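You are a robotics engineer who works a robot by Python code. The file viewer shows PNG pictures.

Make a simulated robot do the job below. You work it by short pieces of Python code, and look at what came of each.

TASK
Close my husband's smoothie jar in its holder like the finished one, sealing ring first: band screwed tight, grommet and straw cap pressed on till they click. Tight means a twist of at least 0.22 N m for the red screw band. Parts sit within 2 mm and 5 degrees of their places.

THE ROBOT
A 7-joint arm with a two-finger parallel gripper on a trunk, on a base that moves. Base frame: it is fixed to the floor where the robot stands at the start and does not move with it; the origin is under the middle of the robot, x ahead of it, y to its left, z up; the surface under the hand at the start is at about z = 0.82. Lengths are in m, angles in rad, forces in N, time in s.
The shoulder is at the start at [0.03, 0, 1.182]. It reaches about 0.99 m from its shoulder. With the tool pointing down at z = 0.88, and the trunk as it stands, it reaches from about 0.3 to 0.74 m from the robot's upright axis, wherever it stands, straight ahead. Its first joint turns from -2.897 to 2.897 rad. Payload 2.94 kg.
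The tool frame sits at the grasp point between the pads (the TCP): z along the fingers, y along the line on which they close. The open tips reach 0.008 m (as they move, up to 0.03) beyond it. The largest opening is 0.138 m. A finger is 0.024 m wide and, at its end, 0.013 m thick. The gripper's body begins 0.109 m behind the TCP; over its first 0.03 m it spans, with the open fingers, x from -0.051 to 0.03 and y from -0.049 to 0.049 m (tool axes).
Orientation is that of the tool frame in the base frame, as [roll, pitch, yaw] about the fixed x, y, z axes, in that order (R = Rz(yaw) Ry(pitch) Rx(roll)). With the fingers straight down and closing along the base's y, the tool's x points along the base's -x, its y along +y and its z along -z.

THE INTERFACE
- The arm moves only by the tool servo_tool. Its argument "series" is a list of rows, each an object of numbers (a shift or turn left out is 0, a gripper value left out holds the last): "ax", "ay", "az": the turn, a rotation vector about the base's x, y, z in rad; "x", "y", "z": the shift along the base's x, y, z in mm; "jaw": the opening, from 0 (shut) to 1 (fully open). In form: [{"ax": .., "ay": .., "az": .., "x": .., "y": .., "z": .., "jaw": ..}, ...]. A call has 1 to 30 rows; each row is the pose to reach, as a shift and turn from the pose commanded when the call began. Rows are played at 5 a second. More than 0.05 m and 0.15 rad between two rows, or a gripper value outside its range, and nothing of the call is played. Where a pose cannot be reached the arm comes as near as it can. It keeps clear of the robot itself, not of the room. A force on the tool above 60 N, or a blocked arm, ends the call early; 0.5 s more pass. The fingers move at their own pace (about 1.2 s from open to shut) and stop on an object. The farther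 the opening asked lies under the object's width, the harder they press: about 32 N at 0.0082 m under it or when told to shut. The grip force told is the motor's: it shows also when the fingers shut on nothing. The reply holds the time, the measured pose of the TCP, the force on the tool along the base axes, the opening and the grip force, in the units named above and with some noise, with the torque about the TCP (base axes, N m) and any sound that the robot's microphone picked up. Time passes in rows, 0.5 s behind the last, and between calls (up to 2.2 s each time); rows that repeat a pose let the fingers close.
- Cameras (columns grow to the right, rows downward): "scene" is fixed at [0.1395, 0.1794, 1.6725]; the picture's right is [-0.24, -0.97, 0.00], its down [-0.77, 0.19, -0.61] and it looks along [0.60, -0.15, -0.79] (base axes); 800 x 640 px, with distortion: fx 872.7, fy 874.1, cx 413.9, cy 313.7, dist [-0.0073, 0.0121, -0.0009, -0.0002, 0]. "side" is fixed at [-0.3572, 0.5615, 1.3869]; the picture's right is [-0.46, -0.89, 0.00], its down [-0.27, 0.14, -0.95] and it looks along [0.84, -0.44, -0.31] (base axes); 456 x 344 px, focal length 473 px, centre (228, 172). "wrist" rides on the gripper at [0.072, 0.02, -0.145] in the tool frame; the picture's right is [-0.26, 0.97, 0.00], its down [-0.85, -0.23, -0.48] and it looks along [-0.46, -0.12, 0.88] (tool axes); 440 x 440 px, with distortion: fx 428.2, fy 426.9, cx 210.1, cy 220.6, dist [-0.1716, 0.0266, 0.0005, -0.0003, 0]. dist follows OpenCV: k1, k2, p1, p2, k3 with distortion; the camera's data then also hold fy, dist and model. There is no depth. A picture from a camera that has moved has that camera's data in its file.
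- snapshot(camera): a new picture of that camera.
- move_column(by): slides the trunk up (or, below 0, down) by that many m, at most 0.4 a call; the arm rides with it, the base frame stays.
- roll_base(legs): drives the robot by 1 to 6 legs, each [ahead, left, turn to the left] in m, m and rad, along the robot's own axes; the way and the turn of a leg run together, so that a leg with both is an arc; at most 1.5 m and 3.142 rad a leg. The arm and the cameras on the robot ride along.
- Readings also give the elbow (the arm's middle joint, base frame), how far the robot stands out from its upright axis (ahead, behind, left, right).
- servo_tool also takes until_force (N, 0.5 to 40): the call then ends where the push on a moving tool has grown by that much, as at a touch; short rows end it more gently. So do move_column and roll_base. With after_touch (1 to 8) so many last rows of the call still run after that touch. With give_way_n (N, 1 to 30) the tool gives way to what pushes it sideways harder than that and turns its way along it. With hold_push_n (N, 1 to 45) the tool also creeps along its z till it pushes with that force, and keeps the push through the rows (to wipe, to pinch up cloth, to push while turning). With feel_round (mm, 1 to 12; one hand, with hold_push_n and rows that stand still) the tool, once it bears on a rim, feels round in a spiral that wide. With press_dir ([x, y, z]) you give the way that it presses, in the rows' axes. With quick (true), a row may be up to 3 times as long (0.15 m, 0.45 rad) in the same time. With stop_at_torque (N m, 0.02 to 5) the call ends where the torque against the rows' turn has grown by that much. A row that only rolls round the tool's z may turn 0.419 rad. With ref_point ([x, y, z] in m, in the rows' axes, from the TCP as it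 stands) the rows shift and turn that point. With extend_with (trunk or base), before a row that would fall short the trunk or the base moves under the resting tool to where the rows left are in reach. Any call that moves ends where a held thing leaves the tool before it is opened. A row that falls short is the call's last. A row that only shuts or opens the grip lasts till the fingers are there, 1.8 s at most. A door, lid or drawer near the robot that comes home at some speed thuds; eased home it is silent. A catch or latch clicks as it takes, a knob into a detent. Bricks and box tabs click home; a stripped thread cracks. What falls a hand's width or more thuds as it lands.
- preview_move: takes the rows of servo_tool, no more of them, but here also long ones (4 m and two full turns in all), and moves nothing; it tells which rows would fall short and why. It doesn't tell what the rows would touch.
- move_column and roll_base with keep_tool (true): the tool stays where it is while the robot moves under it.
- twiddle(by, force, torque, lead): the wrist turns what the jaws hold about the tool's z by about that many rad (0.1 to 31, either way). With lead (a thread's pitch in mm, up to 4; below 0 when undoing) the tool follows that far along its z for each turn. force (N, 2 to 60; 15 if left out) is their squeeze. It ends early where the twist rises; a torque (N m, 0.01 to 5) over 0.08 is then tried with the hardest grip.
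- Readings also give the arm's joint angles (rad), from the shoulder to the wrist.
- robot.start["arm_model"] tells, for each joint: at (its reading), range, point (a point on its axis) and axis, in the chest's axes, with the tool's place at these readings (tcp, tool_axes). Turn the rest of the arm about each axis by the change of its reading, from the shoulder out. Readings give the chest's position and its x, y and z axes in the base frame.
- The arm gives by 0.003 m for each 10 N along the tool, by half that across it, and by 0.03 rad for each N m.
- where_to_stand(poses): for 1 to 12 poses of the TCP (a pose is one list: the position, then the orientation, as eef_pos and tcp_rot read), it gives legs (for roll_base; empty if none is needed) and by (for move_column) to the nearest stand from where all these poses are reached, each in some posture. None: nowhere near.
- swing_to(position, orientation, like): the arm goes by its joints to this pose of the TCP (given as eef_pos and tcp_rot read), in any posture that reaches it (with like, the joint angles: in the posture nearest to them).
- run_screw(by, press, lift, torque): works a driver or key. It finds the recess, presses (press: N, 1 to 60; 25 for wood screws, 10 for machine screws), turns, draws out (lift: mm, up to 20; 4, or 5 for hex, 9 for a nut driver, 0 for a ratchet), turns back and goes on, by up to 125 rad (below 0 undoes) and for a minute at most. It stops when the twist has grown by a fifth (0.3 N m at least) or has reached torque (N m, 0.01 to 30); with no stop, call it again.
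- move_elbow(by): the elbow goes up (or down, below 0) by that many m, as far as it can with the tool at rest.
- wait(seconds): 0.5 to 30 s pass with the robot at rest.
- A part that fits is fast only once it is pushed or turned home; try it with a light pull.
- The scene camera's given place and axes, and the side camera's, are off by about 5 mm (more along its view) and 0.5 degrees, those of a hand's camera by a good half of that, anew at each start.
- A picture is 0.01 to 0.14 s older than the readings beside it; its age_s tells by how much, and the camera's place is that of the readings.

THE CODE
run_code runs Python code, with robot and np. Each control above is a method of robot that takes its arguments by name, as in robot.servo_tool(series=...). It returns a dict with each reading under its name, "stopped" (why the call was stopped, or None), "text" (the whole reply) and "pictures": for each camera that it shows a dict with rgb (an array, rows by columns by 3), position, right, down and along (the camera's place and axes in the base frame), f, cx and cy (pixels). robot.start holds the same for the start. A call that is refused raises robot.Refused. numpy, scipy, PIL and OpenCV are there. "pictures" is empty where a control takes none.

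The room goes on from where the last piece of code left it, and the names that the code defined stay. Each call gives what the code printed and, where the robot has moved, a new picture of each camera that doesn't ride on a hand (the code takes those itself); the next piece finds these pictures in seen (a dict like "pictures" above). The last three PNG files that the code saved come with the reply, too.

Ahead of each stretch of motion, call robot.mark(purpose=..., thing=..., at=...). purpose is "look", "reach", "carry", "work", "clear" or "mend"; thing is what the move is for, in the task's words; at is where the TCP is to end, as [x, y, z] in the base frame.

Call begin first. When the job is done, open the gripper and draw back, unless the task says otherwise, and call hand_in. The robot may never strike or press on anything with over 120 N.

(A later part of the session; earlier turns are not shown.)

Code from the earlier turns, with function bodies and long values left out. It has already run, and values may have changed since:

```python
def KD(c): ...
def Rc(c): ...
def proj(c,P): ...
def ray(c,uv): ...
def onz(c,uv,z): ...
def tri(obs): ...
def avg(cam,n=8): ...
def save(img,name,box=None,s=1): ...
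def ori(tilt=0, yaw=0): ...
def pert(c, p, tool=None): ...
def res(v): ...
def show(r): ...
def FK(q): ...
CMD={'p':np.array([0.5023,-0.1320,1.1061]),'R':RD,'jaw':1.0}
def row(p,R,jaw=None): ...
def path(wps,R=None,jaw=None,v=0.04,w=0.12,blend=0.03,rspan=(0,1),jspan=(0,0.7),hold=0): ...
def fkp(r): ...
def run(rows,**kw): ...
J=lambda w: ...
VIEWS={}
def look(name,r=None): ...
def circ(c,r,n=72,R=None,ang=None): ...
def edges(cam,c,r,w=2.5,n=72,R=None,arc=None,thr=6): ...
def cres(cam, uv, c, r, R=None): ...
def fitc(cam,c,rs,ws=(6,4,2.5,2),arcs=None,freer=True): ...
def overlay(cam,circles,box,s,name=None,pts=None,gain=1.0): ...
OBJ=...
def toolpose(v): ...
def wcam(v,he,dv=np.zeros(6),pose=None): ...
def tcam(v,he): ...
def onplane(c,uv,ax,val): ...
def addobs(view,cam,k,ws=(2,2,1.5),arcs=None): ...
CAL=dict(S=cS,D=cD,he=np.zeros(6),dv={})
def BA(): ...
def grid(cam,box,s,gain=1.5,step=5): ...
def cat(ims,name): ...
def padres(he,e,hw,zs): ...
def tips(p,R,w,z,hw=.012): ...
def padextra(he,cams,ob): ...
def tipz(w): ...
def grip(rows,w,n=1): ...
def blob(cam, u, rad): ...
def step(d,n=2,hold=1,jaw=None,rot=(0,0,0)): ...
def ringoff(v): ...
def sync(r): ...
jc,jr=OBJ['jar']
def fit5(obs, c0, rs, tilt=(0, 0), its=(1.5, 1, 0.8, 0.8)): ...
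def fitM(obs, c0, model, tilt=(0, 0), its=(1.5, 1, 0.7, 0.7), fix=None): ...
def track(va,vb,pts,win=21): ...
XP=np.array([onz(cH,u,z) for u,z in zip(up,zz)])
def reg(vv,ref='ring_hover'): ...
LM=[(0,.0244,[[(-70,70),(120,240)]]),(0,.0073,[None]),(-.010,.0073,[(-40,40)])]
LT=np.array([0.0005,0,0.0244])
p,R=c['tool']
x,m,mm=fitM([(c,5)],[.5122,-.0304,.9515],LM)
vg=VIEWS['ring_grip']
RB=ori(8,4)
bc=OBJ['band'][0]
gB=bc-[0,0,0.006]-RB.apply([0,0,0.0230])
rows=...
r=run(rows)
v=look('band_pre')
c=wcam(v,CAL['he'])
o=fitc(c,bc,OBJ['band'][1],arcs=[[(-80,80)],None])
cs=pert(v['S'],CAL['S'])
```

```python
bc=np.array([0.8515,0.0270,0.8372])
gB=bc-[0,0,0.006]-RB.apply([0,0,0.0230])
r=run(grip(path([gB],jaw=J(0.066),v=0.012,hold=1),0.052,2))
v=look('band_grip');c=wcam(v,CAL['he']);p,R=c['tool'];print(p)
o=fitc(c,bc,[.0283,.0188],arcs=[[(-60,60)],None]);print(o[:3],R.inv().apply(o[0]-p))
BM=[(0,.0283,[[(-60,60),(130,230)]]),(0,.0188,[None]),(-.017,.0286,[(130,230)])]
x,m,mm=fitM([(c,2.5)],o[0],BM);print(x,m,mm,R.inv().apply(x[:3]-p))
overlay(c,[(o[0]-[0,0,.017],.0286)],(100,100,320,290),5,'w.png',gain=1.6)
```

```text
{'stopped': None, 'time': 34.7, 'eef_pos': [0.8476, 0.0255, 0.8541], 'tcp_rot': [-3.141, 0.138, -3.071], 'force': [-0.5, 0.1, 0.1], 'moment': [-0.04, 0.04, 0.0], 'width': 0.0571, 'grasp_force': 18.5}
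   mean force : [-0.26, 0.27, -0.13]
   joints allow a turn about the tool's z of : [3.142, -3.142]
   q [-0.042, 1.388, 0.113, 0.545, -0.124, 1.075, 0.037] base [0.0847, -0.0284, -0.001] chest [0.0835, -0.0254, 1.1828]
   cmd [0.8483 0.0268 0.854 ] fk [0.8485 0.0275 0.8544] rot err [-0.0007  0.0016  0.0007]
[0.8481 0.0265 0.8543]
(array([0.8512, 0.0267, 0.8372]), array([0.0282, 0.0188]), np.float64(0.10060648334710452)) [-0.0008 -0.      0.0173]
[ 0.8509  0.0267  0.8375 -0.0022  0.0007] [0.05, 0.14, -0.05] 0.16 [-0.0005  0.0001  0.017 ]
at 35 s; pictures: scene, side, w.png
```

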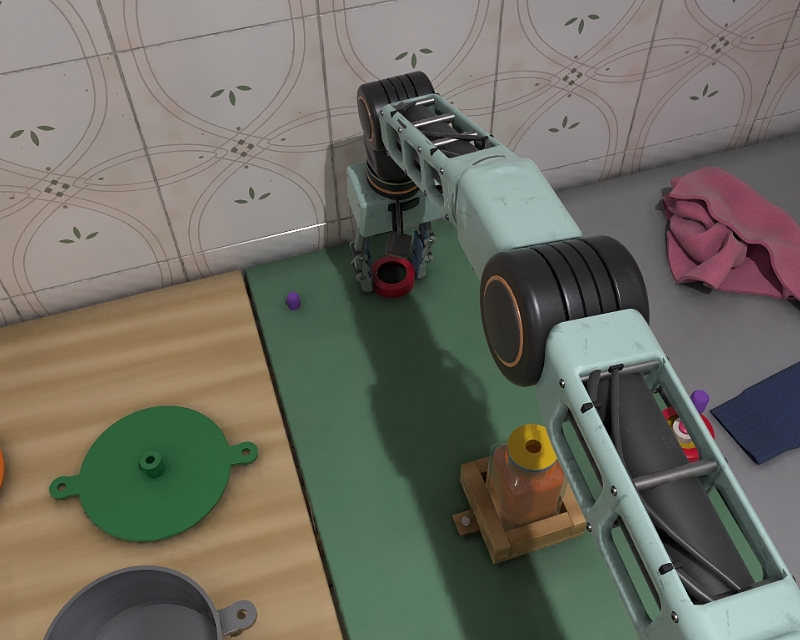

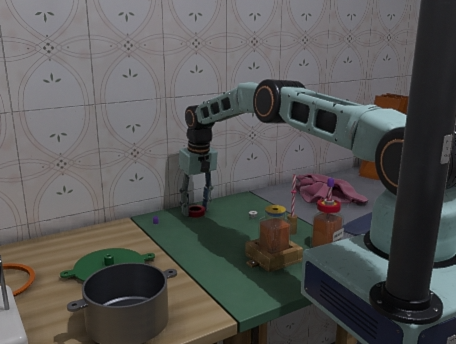

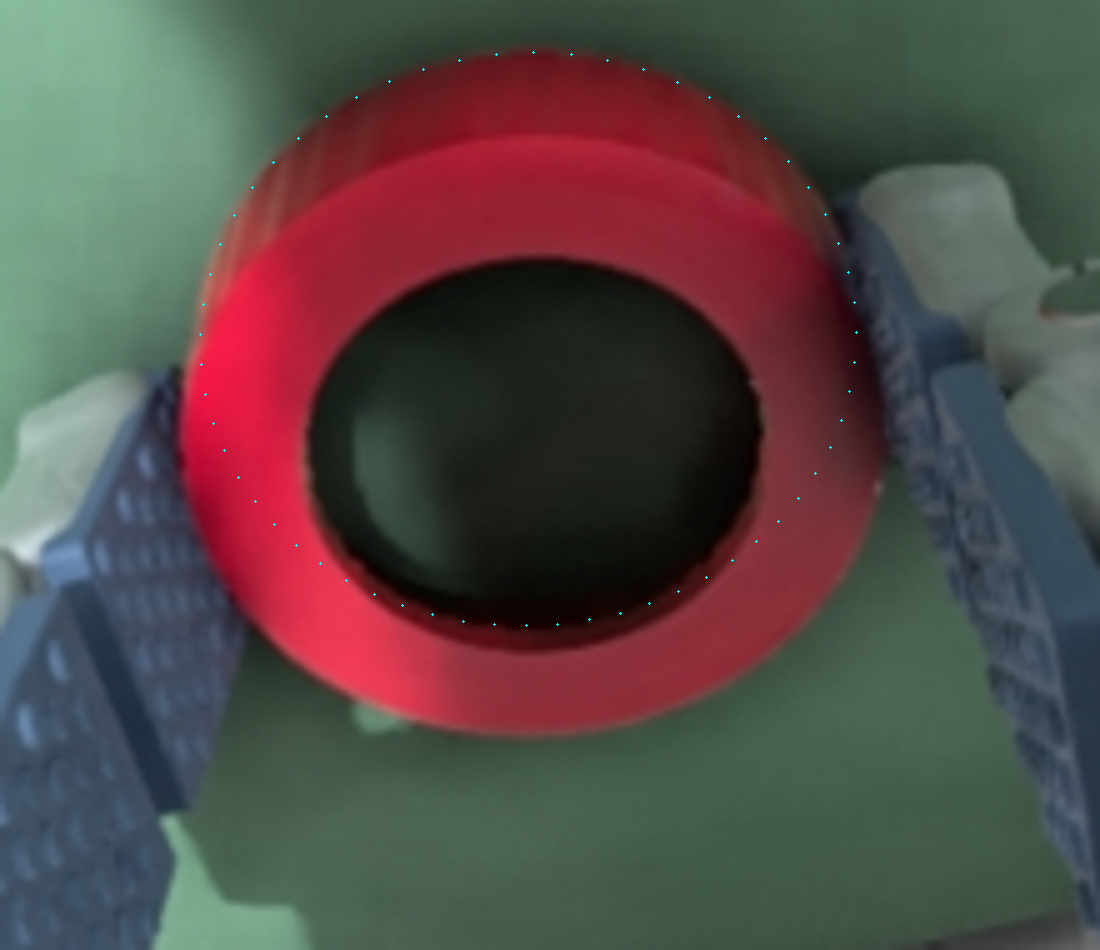

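```python
BT=np.array([-0.0007,0,0.0172]); RB2=ori(8,152)
hB=np.array([0.5122,-0.0303,0.9737])-RB2.apply(BT)
robot.mark(purpose='carry',thing='red screw band',at=[float(x) for x in hB-[0,0,.014]])
rows=path([gB+[-0.012,0,0.07],[0.66,0.0,1.02],hB+[0,0,0.028],hB],v=0.0225,blend=0.05)
n=len(rows);print(n)
# own timing for the yaw: flat rate in the middle rows
wt=np.zeros(n);wt[3:n-2]=1;wt[3]=.4;wt[4]=.8;wt[n-4]=.8;wt[n-3]=.4;ya=np.cumsum(wt)/wt.sum()*np.radians(148);print(np.diff(ya).max())
for q,a in zip(rows,ya): q['az']=float(a)
rows=(rows+[rows[-1]]*3)[:30]
tx=robot.preview_move(series=rows)['text'];print(tx)
assert tx.startswith('every') and np.diff(ya).max()<.15
r=run(rows)
v=look('band_hover');c=wcam(v,CAL['he']);p,R=c['tool'];print(p)
x,m,mm=fitM([(c,3)],p+R.apply(BT),BM);print(x,m,mm,R.inv().apply(x[:3]-p))
LC=np.array([0.5121,-0.0303,0.9517])
overlay(c,[(LC,.0244),(LC,.0073)],(60,0,380,280),3.5,'w.png',gain=1.5,pts=proj(c,XP))
overlay(pert(v['D'],CAL['D']),[],(250,182,300,227),20,'a.png',gain=1.8)
overlay(pert(v['S'],CAL['S']),[],(490,390,590,490),10,'b.png',gain=1.6)
```

```text
27
0.12662192612507917
every row is in reach
{'stopped': None, 'time': 40.8, 'eef_pos': [0.5137, -0.031, 0.9912], 'tcp_rot': [-3.14, 0.139, -0.492], 'force': [-0.5, 0.0, 0.3], 'moment': [-0.01, -0.02, -0.01], 'width': 0.0571, 'grasp_force': 19.0}
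   mean force : [-0.03, -0.07, 0.1]
   joints allow a turn about the tool's z of : [6.283, -1.222]
   q [0.73, 0.555, 0.831, 1.998, -0.419, 0.918, -2.32] base [0.0847, -0.0284, -0.001] chest [0.0834, -0.0254, 1.1823]
   cmd [ 0.5149 -0.0317  0.9906] fk [ 0.5147 -0.0325  0.9917] rot err [ 0.0011 -0.0013 -0.0035]
[ 0.5142 -0.0317  0.9915]
[ 0.5115 -0.0301  0.9738  0.0019  0.0055] [0.12, -0.01, 0.01] 0.31 [-0.0007 -0.0002  0.0179]
at 41 s; pictures: scene, side, w.png, a.png, b.png
```

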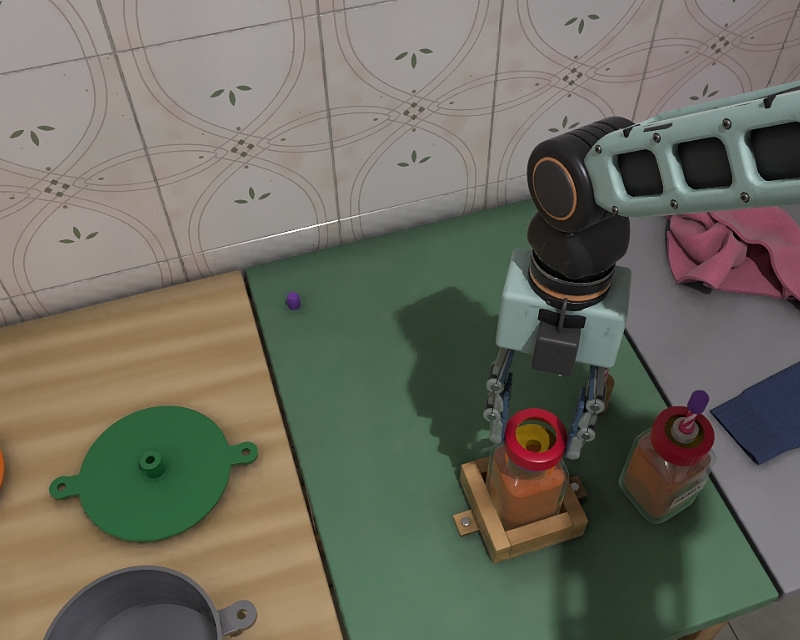

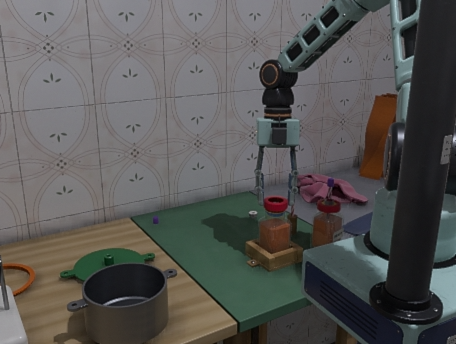

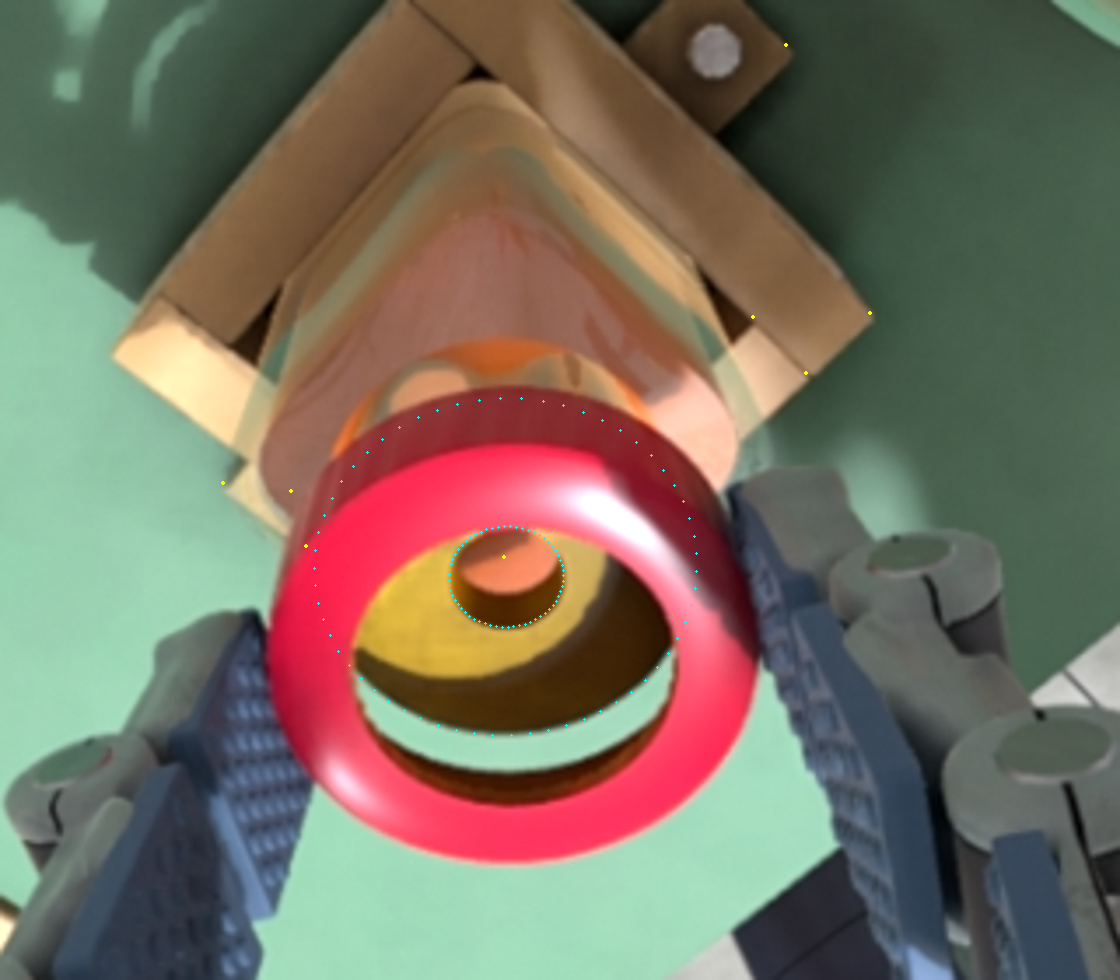

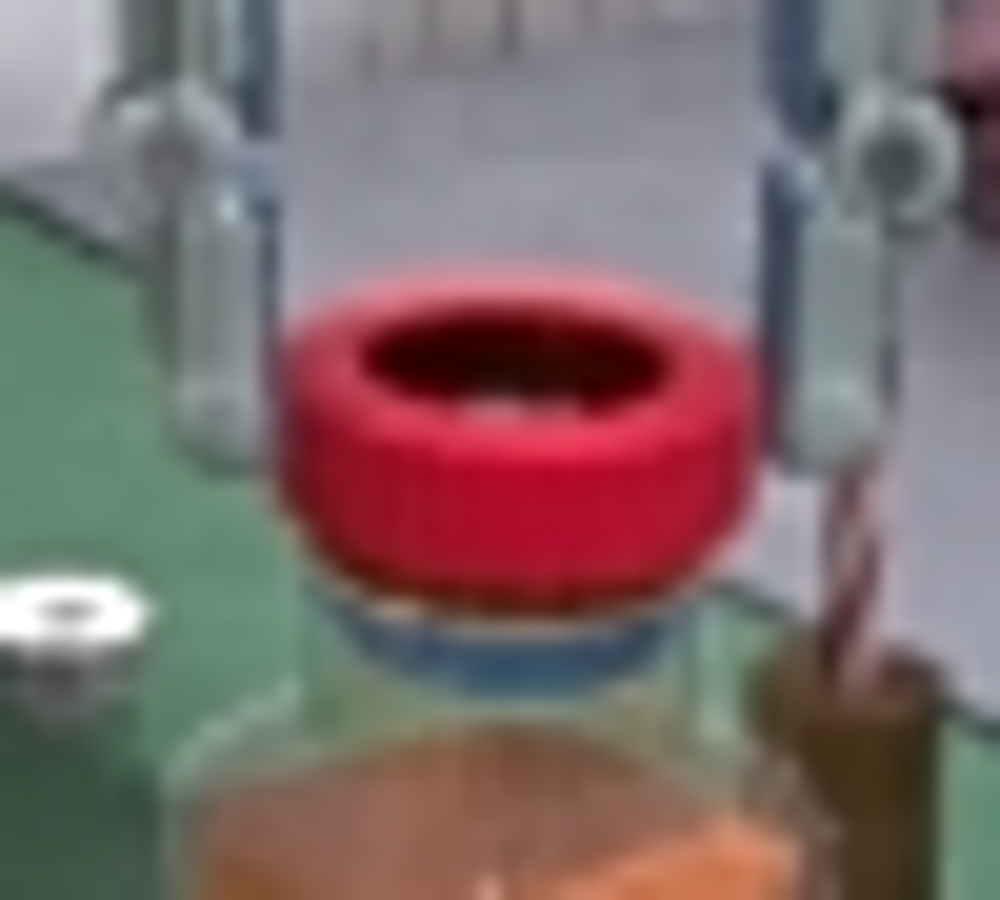

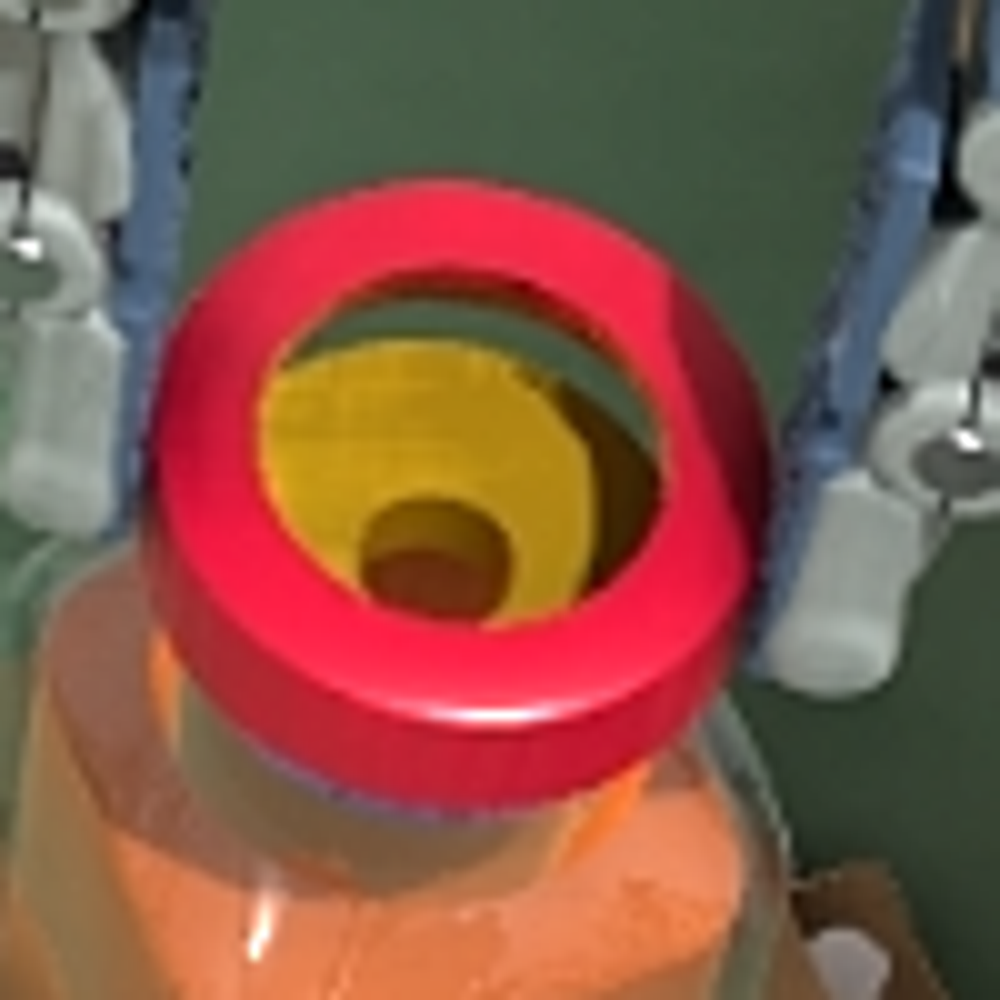

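```python
cs=pert(v['S'],CAL['S'])
lw=fitc(c,LC,[.0244,.0073],ws=(2.5,1.5),arcs=[(-45,45),(-100,100)],freer=False)[0];ls=np.array([0.5119,-0.0303,0.9517]);print(lw)
for z in(0.973,0.9735,0.974,0.9745,0.975):
    a=fitc(c,[.5115,-.0301,z],[.0283,.0188],ws=(2.5,1.5),arcs=[[(-60,60),(130,230)],[(70,290)]]);d=fitc(cs,[.512,-.0301,z],[.0283,.0188],ws=(1.5,1.2),arcs=[[(-70,70),(130,230)],[(70,290)]])
    print(z,'W',(a[0]-lw)*1000,a[1:3],'S',(d[0]-ls)*1000,d[1:3])
```

```text
[ 0.512  -0.0303  0.9517]
0.973 W [-0.7337  0.3613 21.3   ] (array([0.0285, 0.0186]), np.float64(0.1477954549714937)) S [ 0.1384 -0.1596 21.3   ] (array([0.0286, 0.0187]), np.float64(0.11087835122085846))
0.9735 W [-0.4957  0.1541 21.8   ] (array([0.0284, 0.0186]), np.float64(0.1650084548791376)) S [-0.1203 -0.0136 21.8   ] (array([0.0285, 0.0187]), np.float64(0.11092227329167621))
0.974 W [-0.2559 -0.0529 22.3   ] (array([0.0283, 0.0185]), np.float64(0.16717775475303828)) S [-0.3809  0.1373 22.3   ] (array([0.0285, 0.0187]), np.float64(0.10943330539814693))
0.9745 W [-0.0202 -0.2622 22.8   ] (array([0.0282, 0.0184]), np.float64(0.1568385236020427)) S [-0.6471  0.2885 22.8   ] (array([0.0285, 0.0187]), np.float64(0.10328118855495277))
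0.975 W [ 0.2152 -0.4626 23.3   ] (array([0.0281, 0.0184]), np.float64(0.1568410284548101)) S [-0.9117  0.4403 23.3   ] (array([0.0285, 0.0186]), np.float64(0.10610405019388039))
at 41 s; pictures: none, as the robot has not moved
```

```python
rows=[dict(x=0.25,y=0,z=-z) for z in(1.5,3,4.2,5.2,6.2,7.5,9,10.5,12,13.5,15,16.2,17.4,18.6,19.8,21)]
r=run(rows,until_force=4)
if r['stopped']: CMD['p'][2]=(fkp(r)[0][2]+r['eef_pos'][2])/2-0.0005
v=look('band_on')
def bandpose(v,guess=None):
    c=wcam(v,CAL['he']);p,R=c['tool'];cs=pert(v['S'],CAL['S'])
    x,m,mm=fitM([(c,3)],p+R.apply(BT) if guess is None else guess,BM);print('tcp',p,'band',x,m,mm,'tool',R.inv().apply(x[:3]-p))
    lw=fitc(c,LC,[.0073],ws=(2.5,1.5),freer=False)[0];print('hole W',lw)
    d=fitc(cs,x[:3],[.0285,.0187],ws=(1.5,1.2),arcs=[[(-70,70),(130,230)],[(70,290)]]);print('band S',d[:3],'hole S',fitc(cs,LC,[.0073],ws=(1.5,1.2),freer=False)[0])
    overlay(c,[],(100,90,320,290),4.5,'w.png',gain=1.4)
    cat([overlay(v['D'],[],(250,187,300,232),13,gain=1.8),overlay(cs,[],(490,400,580,490),6.5,gain=1.5)],'a.png')
    return x
x=bandpose(v)
```

```text
{'stopped': "stopped in row 12: the force on the tool changed by as much as was asked; the commanded pose now lies on the row's line, as far along as the tool got", 'time': 43.6, 'eef_pos': [0.514, -0.032, 0.9764], 'tcp_rot': [3.141, 0.139, -0.492], 'force': [0.1, 0.5, -0.2], 'moment': [-0.01, -0.03, -0.01], 'width': 0.0571, 'grasp_force': 18.6}
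   joints allow a turn about the tool's z of : [6.283, -1.222]
   stopped in row 12 : the force on the tool changed by as much as was asked; the commanded pose now lies on the row's line, as far along as the tool got
   q [0.71, 0.579, 0.81, 2.007, -0.443, 0.887, -2.302] base [0.0847, -0.0284, -0.001] chest [0.0834, -0.0254, 1.1822]
   cmd [ 0.5152 -0.0317  0.9696] fk [ 0.5148 -0.0314  0.9782] rot err [-0.0008 -0.0003 -0.0032]
tcp [ 0.5144 -0.0317  0.9773] band [ 0.5119 -0.0302  0.96   -0.0012  0.0047] [0.2, -0.1, 0.09] 0.35 tool [-0.0005 -0.0001  0.0175]
hole W [ 0.5119 -0.0307  0.9517]
band S (array([ 0.5116, -0.0298,  0.96  ]), array([0.0285, 0.0187]), np.float64(0.09991039844064796)) hole S [ 0.5115 -0.0302  0.9517]
at 44 s; pictures: scene, side, w.png, a.png
```

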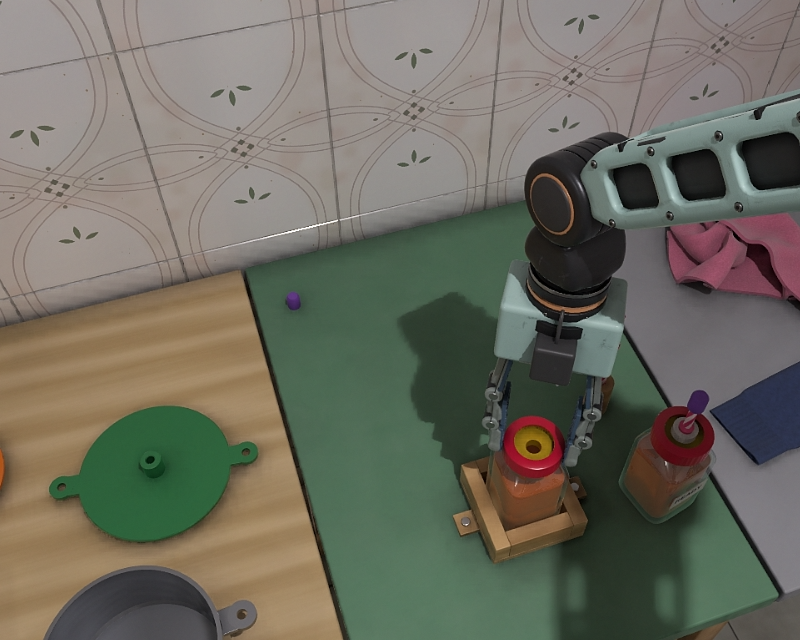

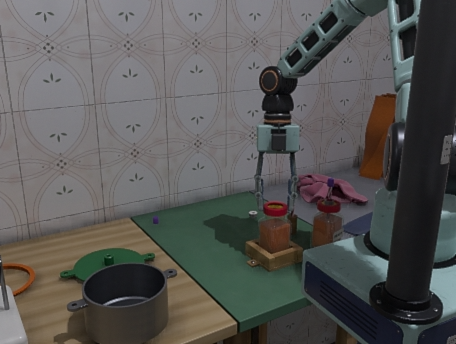

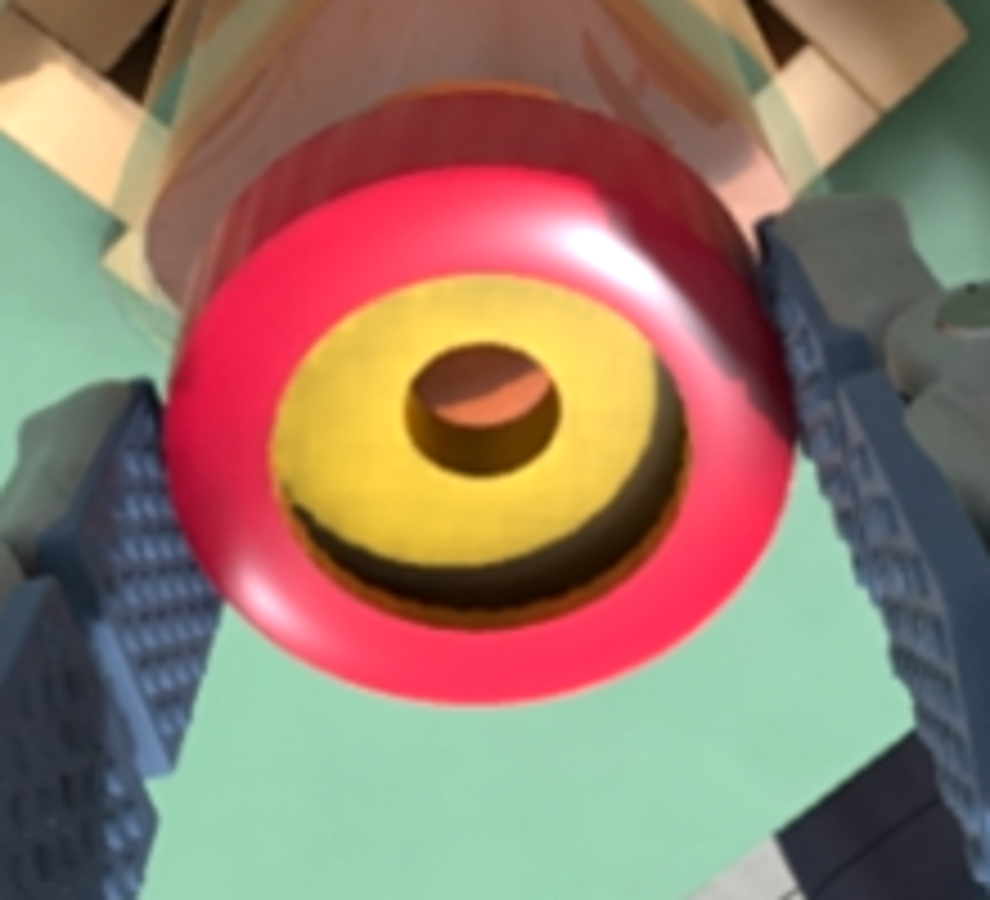

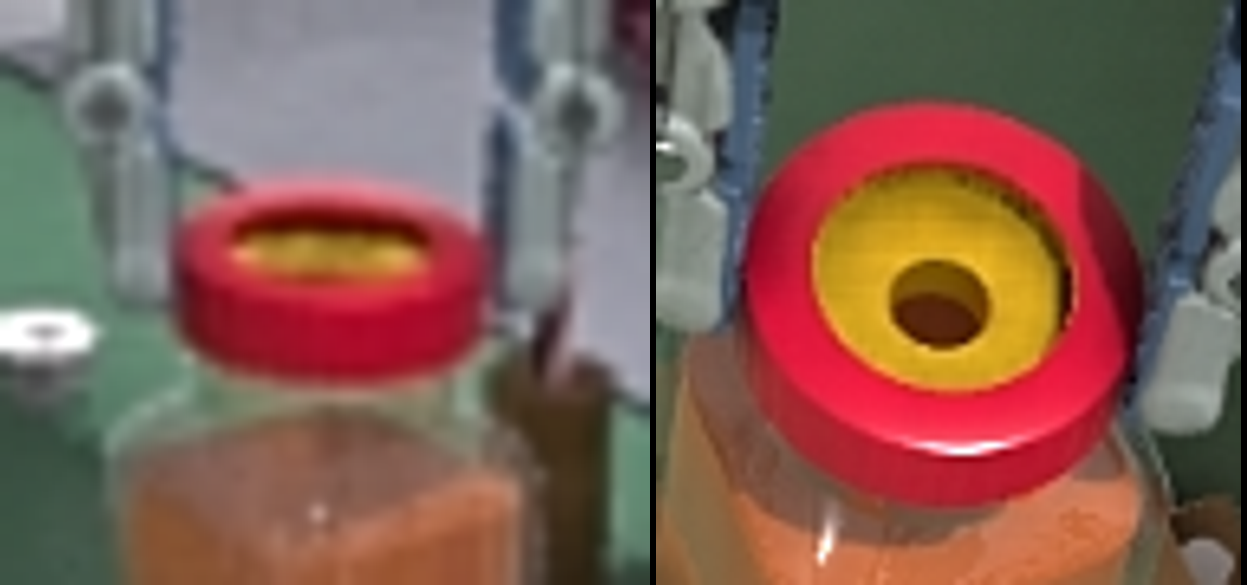

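```python
bcmd=CMD['p']+CMD['R'].apply([-0.0006,0,0.0174]);print(bcmd)
robot.mark(purpose='work',thing='red screw band',at=[0.512,-0.030,0.972])
piv=bcmd-[0,0,0.006]
rows=[dict(jaw=J(0.065))]
for t,ya in((6.5,155),(4,160),(1.5,165),(0,168)):
    Rn=ori(t,ya); rows.append(row(piv-Rn.apply([0,0,0.0228]),Rn,J(0.065)))
r=run(grip(rows+[rows[-1]],0.0535,2))
BT=np.array([0,0,0.0168])
v=look('band_up');x=bandpose(v)
```

```text
[ 0.5125 -0.0303  0.9596]
{'stopped': None, 'time': 46.0, 'eef_pos': [0.5119, -0.0306, 0.9783], 'tcp_rot': [3.141, -0.004, -0.212], 'force': [-0.3, -0.6, 0.1], 'moment': [0.0, 0.02, 0.02], 'width': 0.0571, 'grasp_force': 13.2}
   mean force : [0.08, 0.02, -0.08]
   joints allow a turn about the tool's z of : [6.283, -1.047]
   q [0.735, 0.503, 0.857, 2.131, -0.567, 0.747, -2.438] base [0.0847, -0.0284, -0.001] chest [0.0834, -0.0255, 1.1823]
   cmd [ 0.5125 -0.0303  0.9764] fk [ 0.5117 -0.03    0.9781] rot err [-0.0014 -0.0038 -0.0026]
tcp [ 0.5118 -0.0303  0.9782] band [ 0.5116 -0.0303  0.9608 -0.0017  0.0047] [0.15, -0.1, 0.05] 0.3 tool [-0.0002  0.      0.0174]
hole W [ 0.5114 -0.0305  0.9517]
band S (array([ 0.511 , -0.0297,  0.9608]), array([0.0284, 0.0185]), np.float64(0.11991762968601136)) hole S [ 0.5115 -0.0302  0.9517]
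at 46 s; pictures: scene, side, w.png, a.png
```

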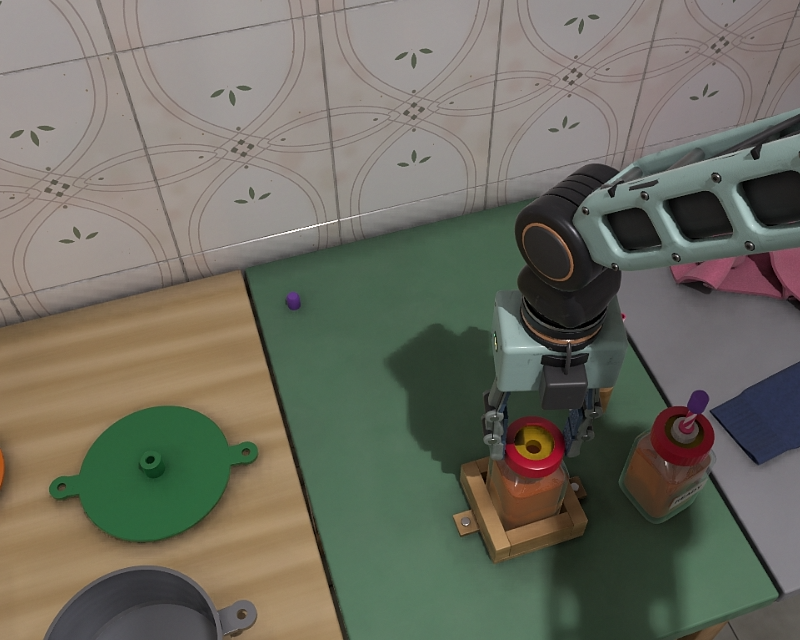

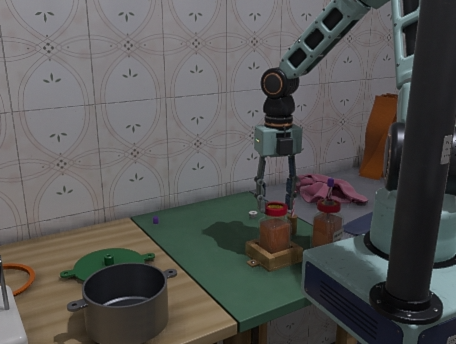

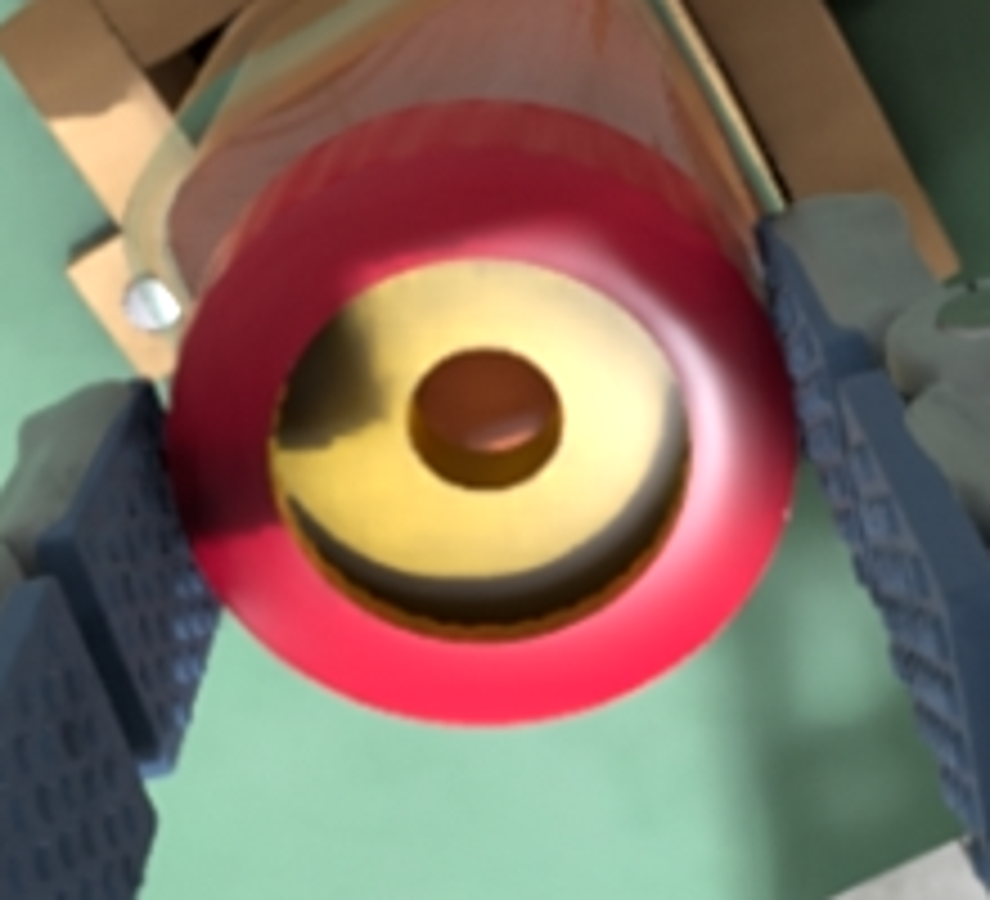

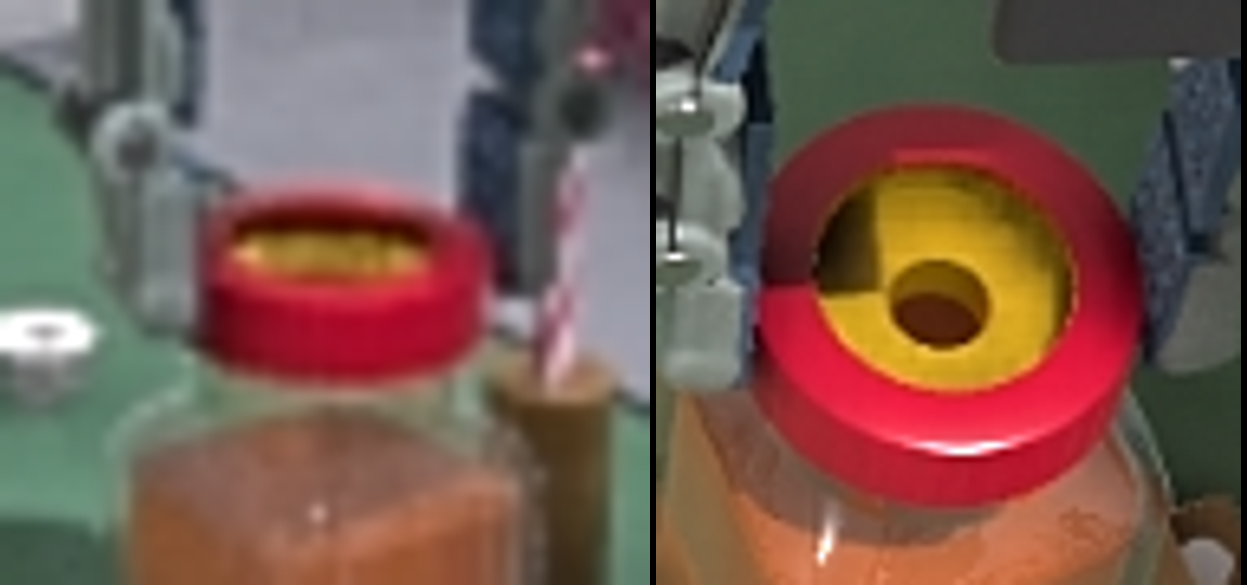

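```python
angs=np.cumsum([0,0.1]+[0.2]*20+[0.1])
rows=[dict(az=-float(a)) for a in angs]
print(robot.preview_move(series=rows)['text'])
def resync(r,xy=False):
    p,R=fkp(r); p=(p+r['eef_pos'])/2
    CMD['p'][2]=p[2]-0.0006-0.0003*r['force'][2]
    if xy: CMD['p'][:2]=p[:2]
    if r['stopped']: CMD['R']=ori(0,np.degrees(r['tcp_rot'][2])-180)
r=run(rows,hold_push_n=4,stop_at_torque=0.12);print(r['text']);resync(r)
v=look('band_t1');x=bandpose(v)
```

```text
every row is in reach
{'stopped': None, 'time': 51.0, 'eef_pos': [0.5126, -0.0295, 0.975], 'tcp_rot': [3.141, -0.007, 1.874], 'force': [-1.6, 0.5, 3.0], 'moment': [0.04, 0.07, 0.0], 'width': 0.0571, 'grasp_force': 12.1}
   joints allow a turn about the tool's z of : [2.793, -5.236]
   q [-0.099, 0.368, -0.129, 2.128, 0.087, 0.651, 1.176] base [0.0847, -0.0284, -0.001] chest [0.0831, -0.0252, 1.1823]
   cmd [ 0.5125 -0.0303  0.9764] fk [ 0.5121 -0.0291  0.976 ] rot err [0.0069 0.0015 0.0003]
time: 51.0
eef_pos: [0.5126, -0.0295, 0.975]
tcp_rot: [3.141, -0.007, 1.874]
force: [-1.6, 0.5, 3.0]
moment: [0.04, 0.07, 0.0]
width: 0.0571
grasp_force: 12.1
joint angles: [-0.099, 0.368, -0.129, 2.128, 0.087, 0.651, 1.176]
elbow: [0.2749, -0.0133, 1.5048]
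joints allow a turn about the tool's z of: [2.793, -5.236]
trunk travel left (down, up): [-0.402, 0.051]
robot x, y, heading: [0.0847, -0.0284, -0.001]
stands out: [0.483, 0.283, 0.283, 0.283]
chest position: [0.0831, -0.0252, 1.1823]
chest axes: [[1.0, 0.0, 0.0004], [0.0, 1.0, -0.0002], [-0.0004, 0.0002, 1.0]]
tcp [ 0.5124 -0.0293  0.9755] band [ 0.5124 -0.0294  0.958  -0.0015 -0.0031] [0.02, 0.08, -0.11] 0.32 tool [-0.0002 -0.      0.0175]
hole W [ 0.5123 -0.0299  0.9517]
band S (array([ 0.5112, -0.0293,  0.958 ]), array([0.0284, 0.0186]), np.float64(0.13018730391206698)) hole S [ 0.5115 -0.0298  0.9517]
at 51 s; pictures: scene, side, w.png, a.png
```

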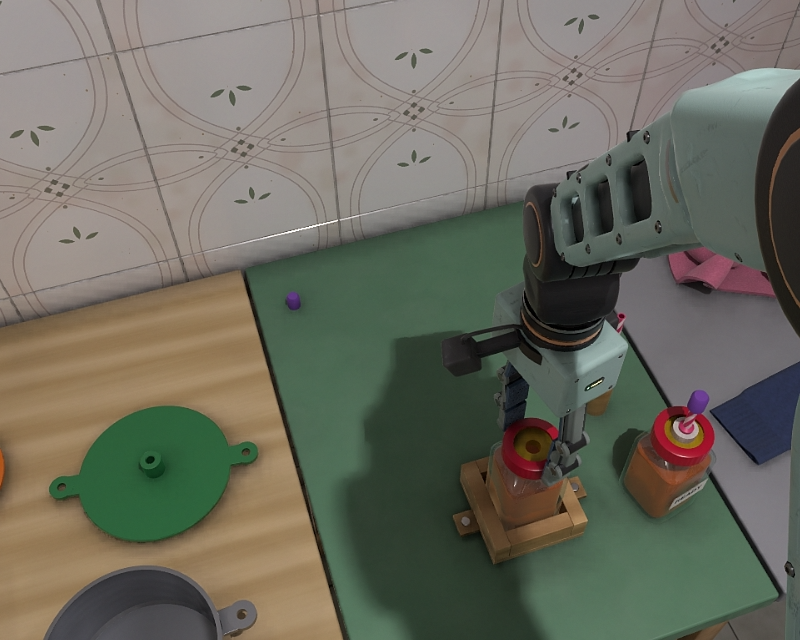

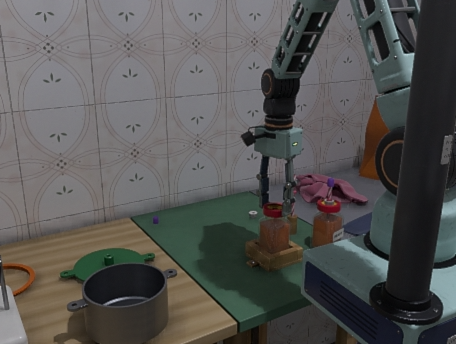

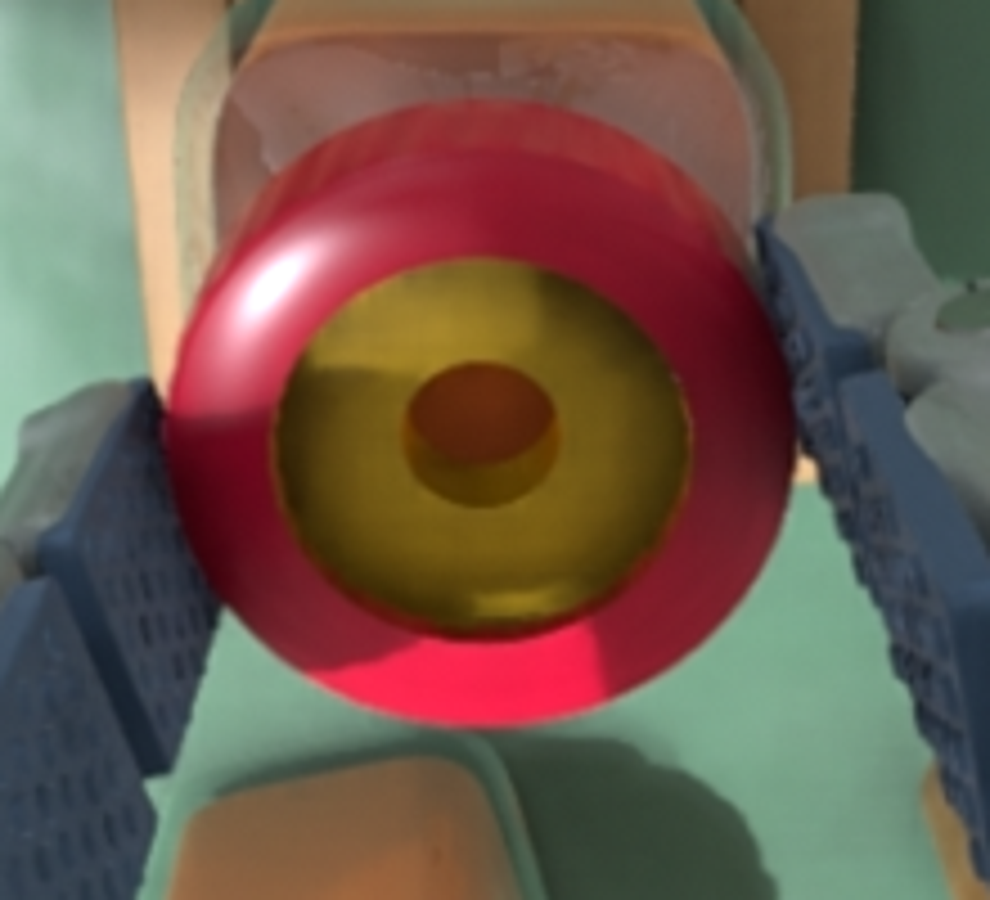

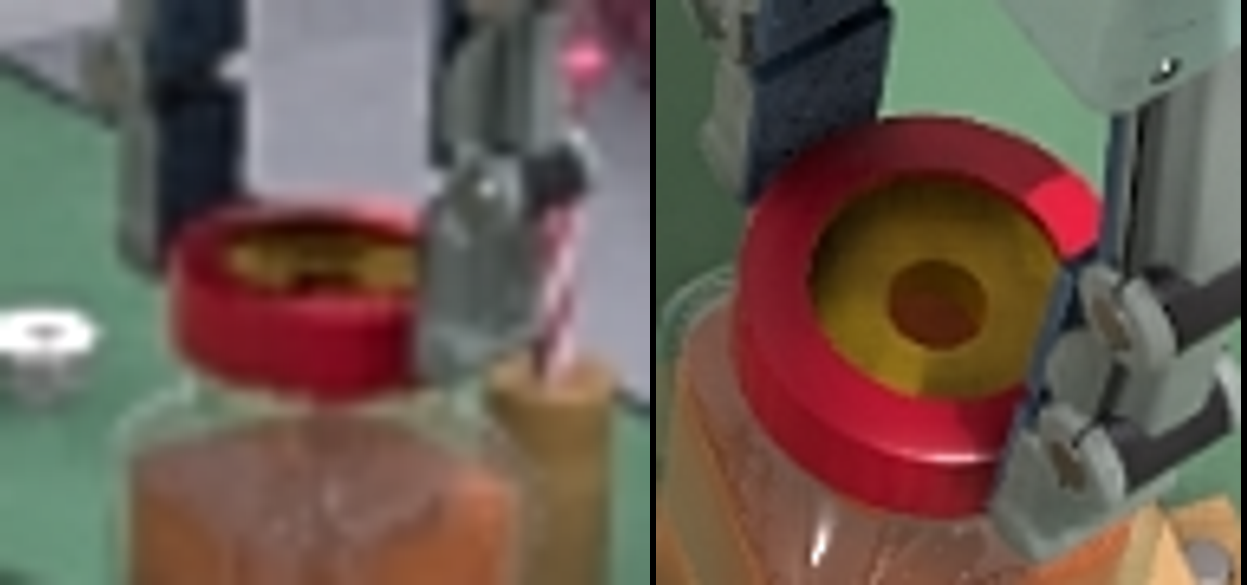

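```python
vg=VIEWS['band_grip'];cg=wcam(vg,CAL['he'])
for dz in(.002,.003,.004):
    cc=np.array([0.8512,0.0267,0.8372-dz]);e=edges(cg,cc,.0187,2,arc=(-30,30),thr=1);print(dz,np.median(cres(cg,e,cc,.0187)))
angs=np.cumsum([0.08]+[0.15]*13+[0.08])
rows=[dict(az=-float(a)) for a in angs]
tx=robot.preview_move(series=rows)['text'];print(tx);assert tx.startswith('every')
r=run(rows,hold_push_n=4,stop_at_torque=0.12);resync(r)
v=look('band_t2');x=bandpose(v)
```

```text
0.002 1.5000146328156558
0.003 0.0999990096221082
0.004 -1.2997618604126036
every row is in reach
{'stopped': None, 'time': 54.4, 'eef_pos': [0.5115, -0.0301, 0.9736], 'tcp_rot': [-3.14, -0.004, -0.238], 'force': [1.8, -0.6, 4.1], 'moment': [-0.06, 0.02, 0.04], 'width': 0.0571, 'grasp_force': 12.2}
   joints allow a turn about the tool's z of : [0.524, -6.283]
   q [-0.532, 0.438, -0.634, 2.133, 0.41, 0.686, 3.002] base [0.0847, -0.0284, -0.001] chest [0.0833, -0.0254, 1.1823]
   cmd [ 0.5125 -0.0303  0.974 ] fk [ 0.5122 -0.0306  0.9745] rot err [ 0.0006 -0.0043 -0.0017]
tcp [ 0.5119 -0.0303  0.974 ] band [ 0.5118 -0.0305  0.9568  0.0095 -0.0013] [0.3, -0.2, 0.07] 0.39 tool [-0.0001  0.0002  0.0172]
hole W [ 0.5115 -0.0305  0.9517]
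band S (array([ 0.5112, -0.0298,  0.9568]), array([0.0284, 0.0186]), np.float64(0.10367241576868627)) hole S [ 0.5117 -0.0305  0.9517]
at 54 s; pictures: scene, side, w.png, a.png
```

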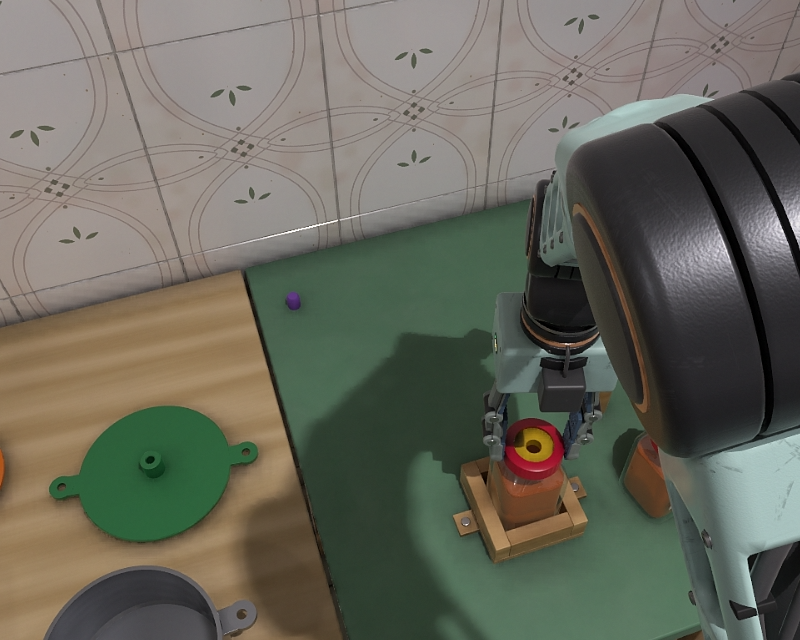

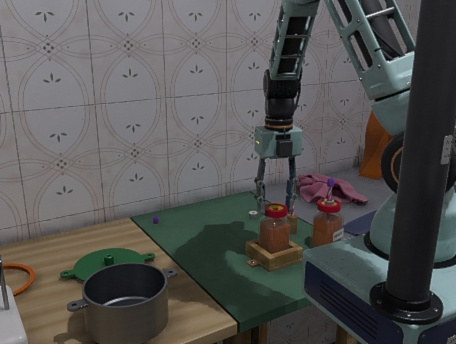

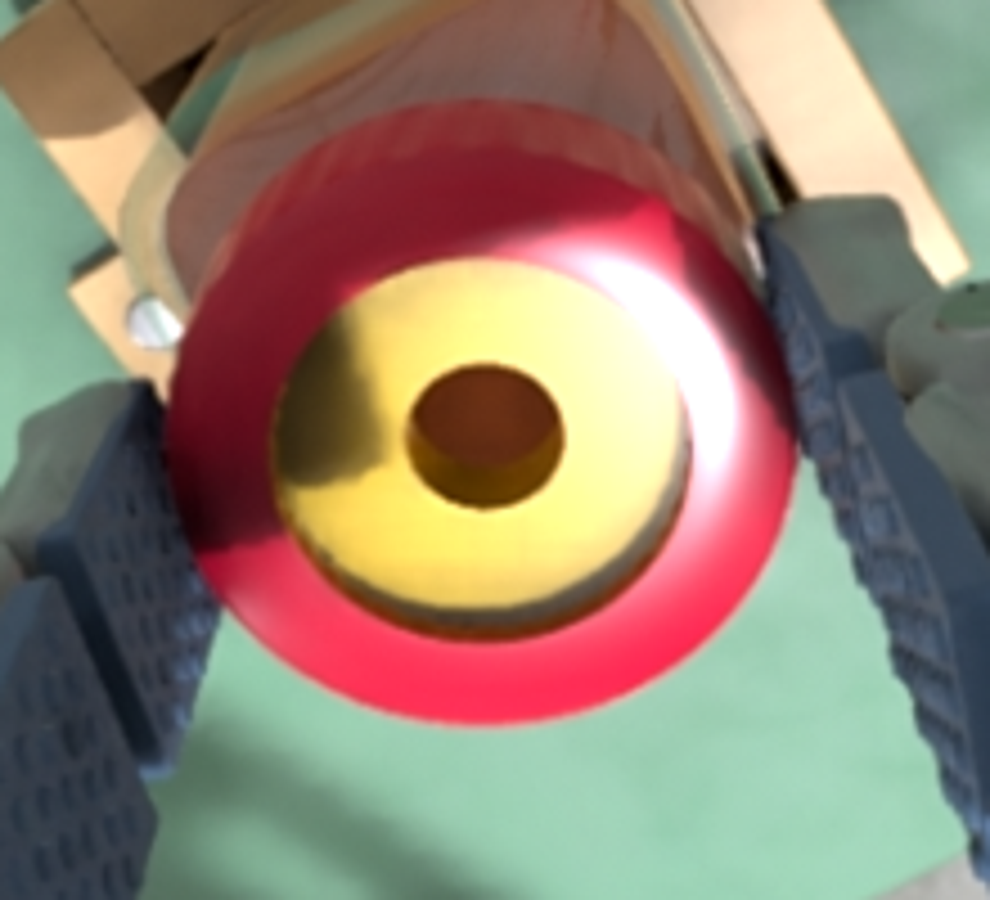

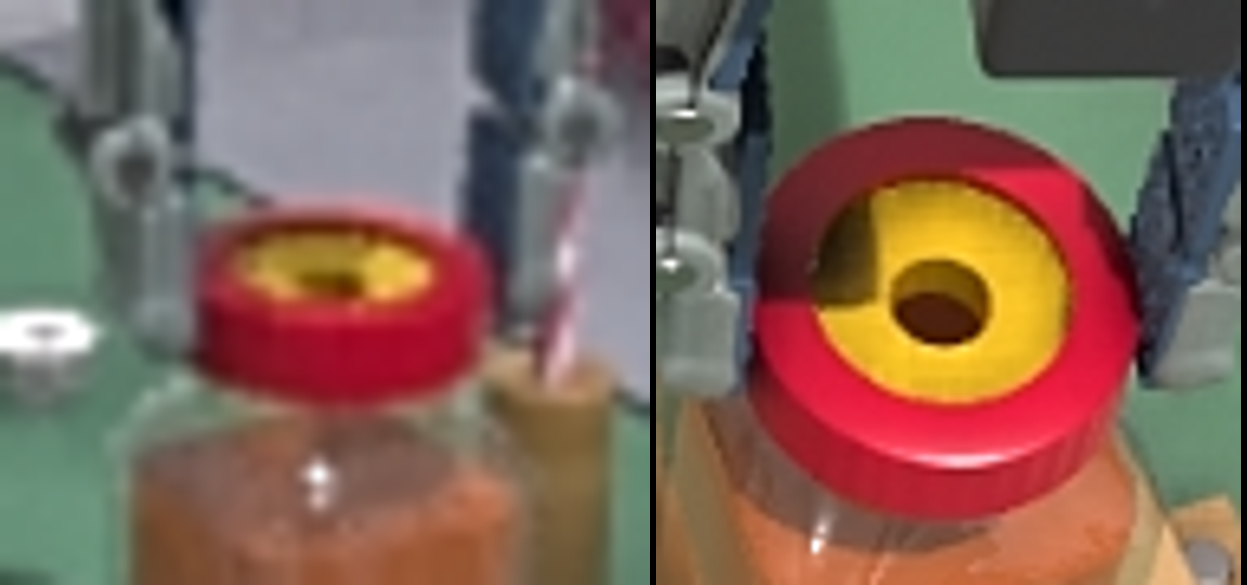

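```python
angs=np.cumsum([0.15,0.3]+[0.4]*11+[0.25,0.1])
rows=[dict(jaw=J(0.067))]+[dict(az=float(a)) for a in angs]
r=run(grip(rows+[rows[-1]],0.0525,2))
v=look('band_t3');x=bandpose(v)
```

```text
{'stopped': None, 'time': 59.4, 'eef_pos': [0.511, -0.0301, 0.9719], 'tcp_rot': [-3.14, -0.004, -1.322], 'force': [-1.2, 0.3, 0.6], 'moment': [0.0, 0.0, 0.01], 'width': 0.0571, 'grasp_force': 15.4}
   mean force : [-0.03, 0.17, 0.05]
   joints allow a turn about the tool's z of : [5.76, -2.094]
   q [0.431, 0.412, 0.487, 2.131, -0.311, 0.665, -1.552] base [0.0847, -0.0284, -0.001] chest [0.0828, -0.0255, 1.181]
   cmd [ 0.5125 -0.0303  0.9722] fk [ 0.5118 -0.0296  0.9716] rot err [-0.0035 -0.0025 -0.0026]
tcp [ 0.5114 -0.0299  0.9717] band [ 0.5116 -0.0306  0.9564  0.0008 -0.0005] [0.21, -0.21, 0.1] 0.31 tool [0.0008 0.     0.0154]
hole W [ 0.5115 -0.0309  0.9517]
band S (array([ 0.5117, -0.0299,  0.9564]), array([0.0286, 0.0184]), np.float64(0.13175390158446315)) hole S [ 0.5118 -0.0304  0.9517]
at 59 s; pictures: scene, side, w.png, a.png
```

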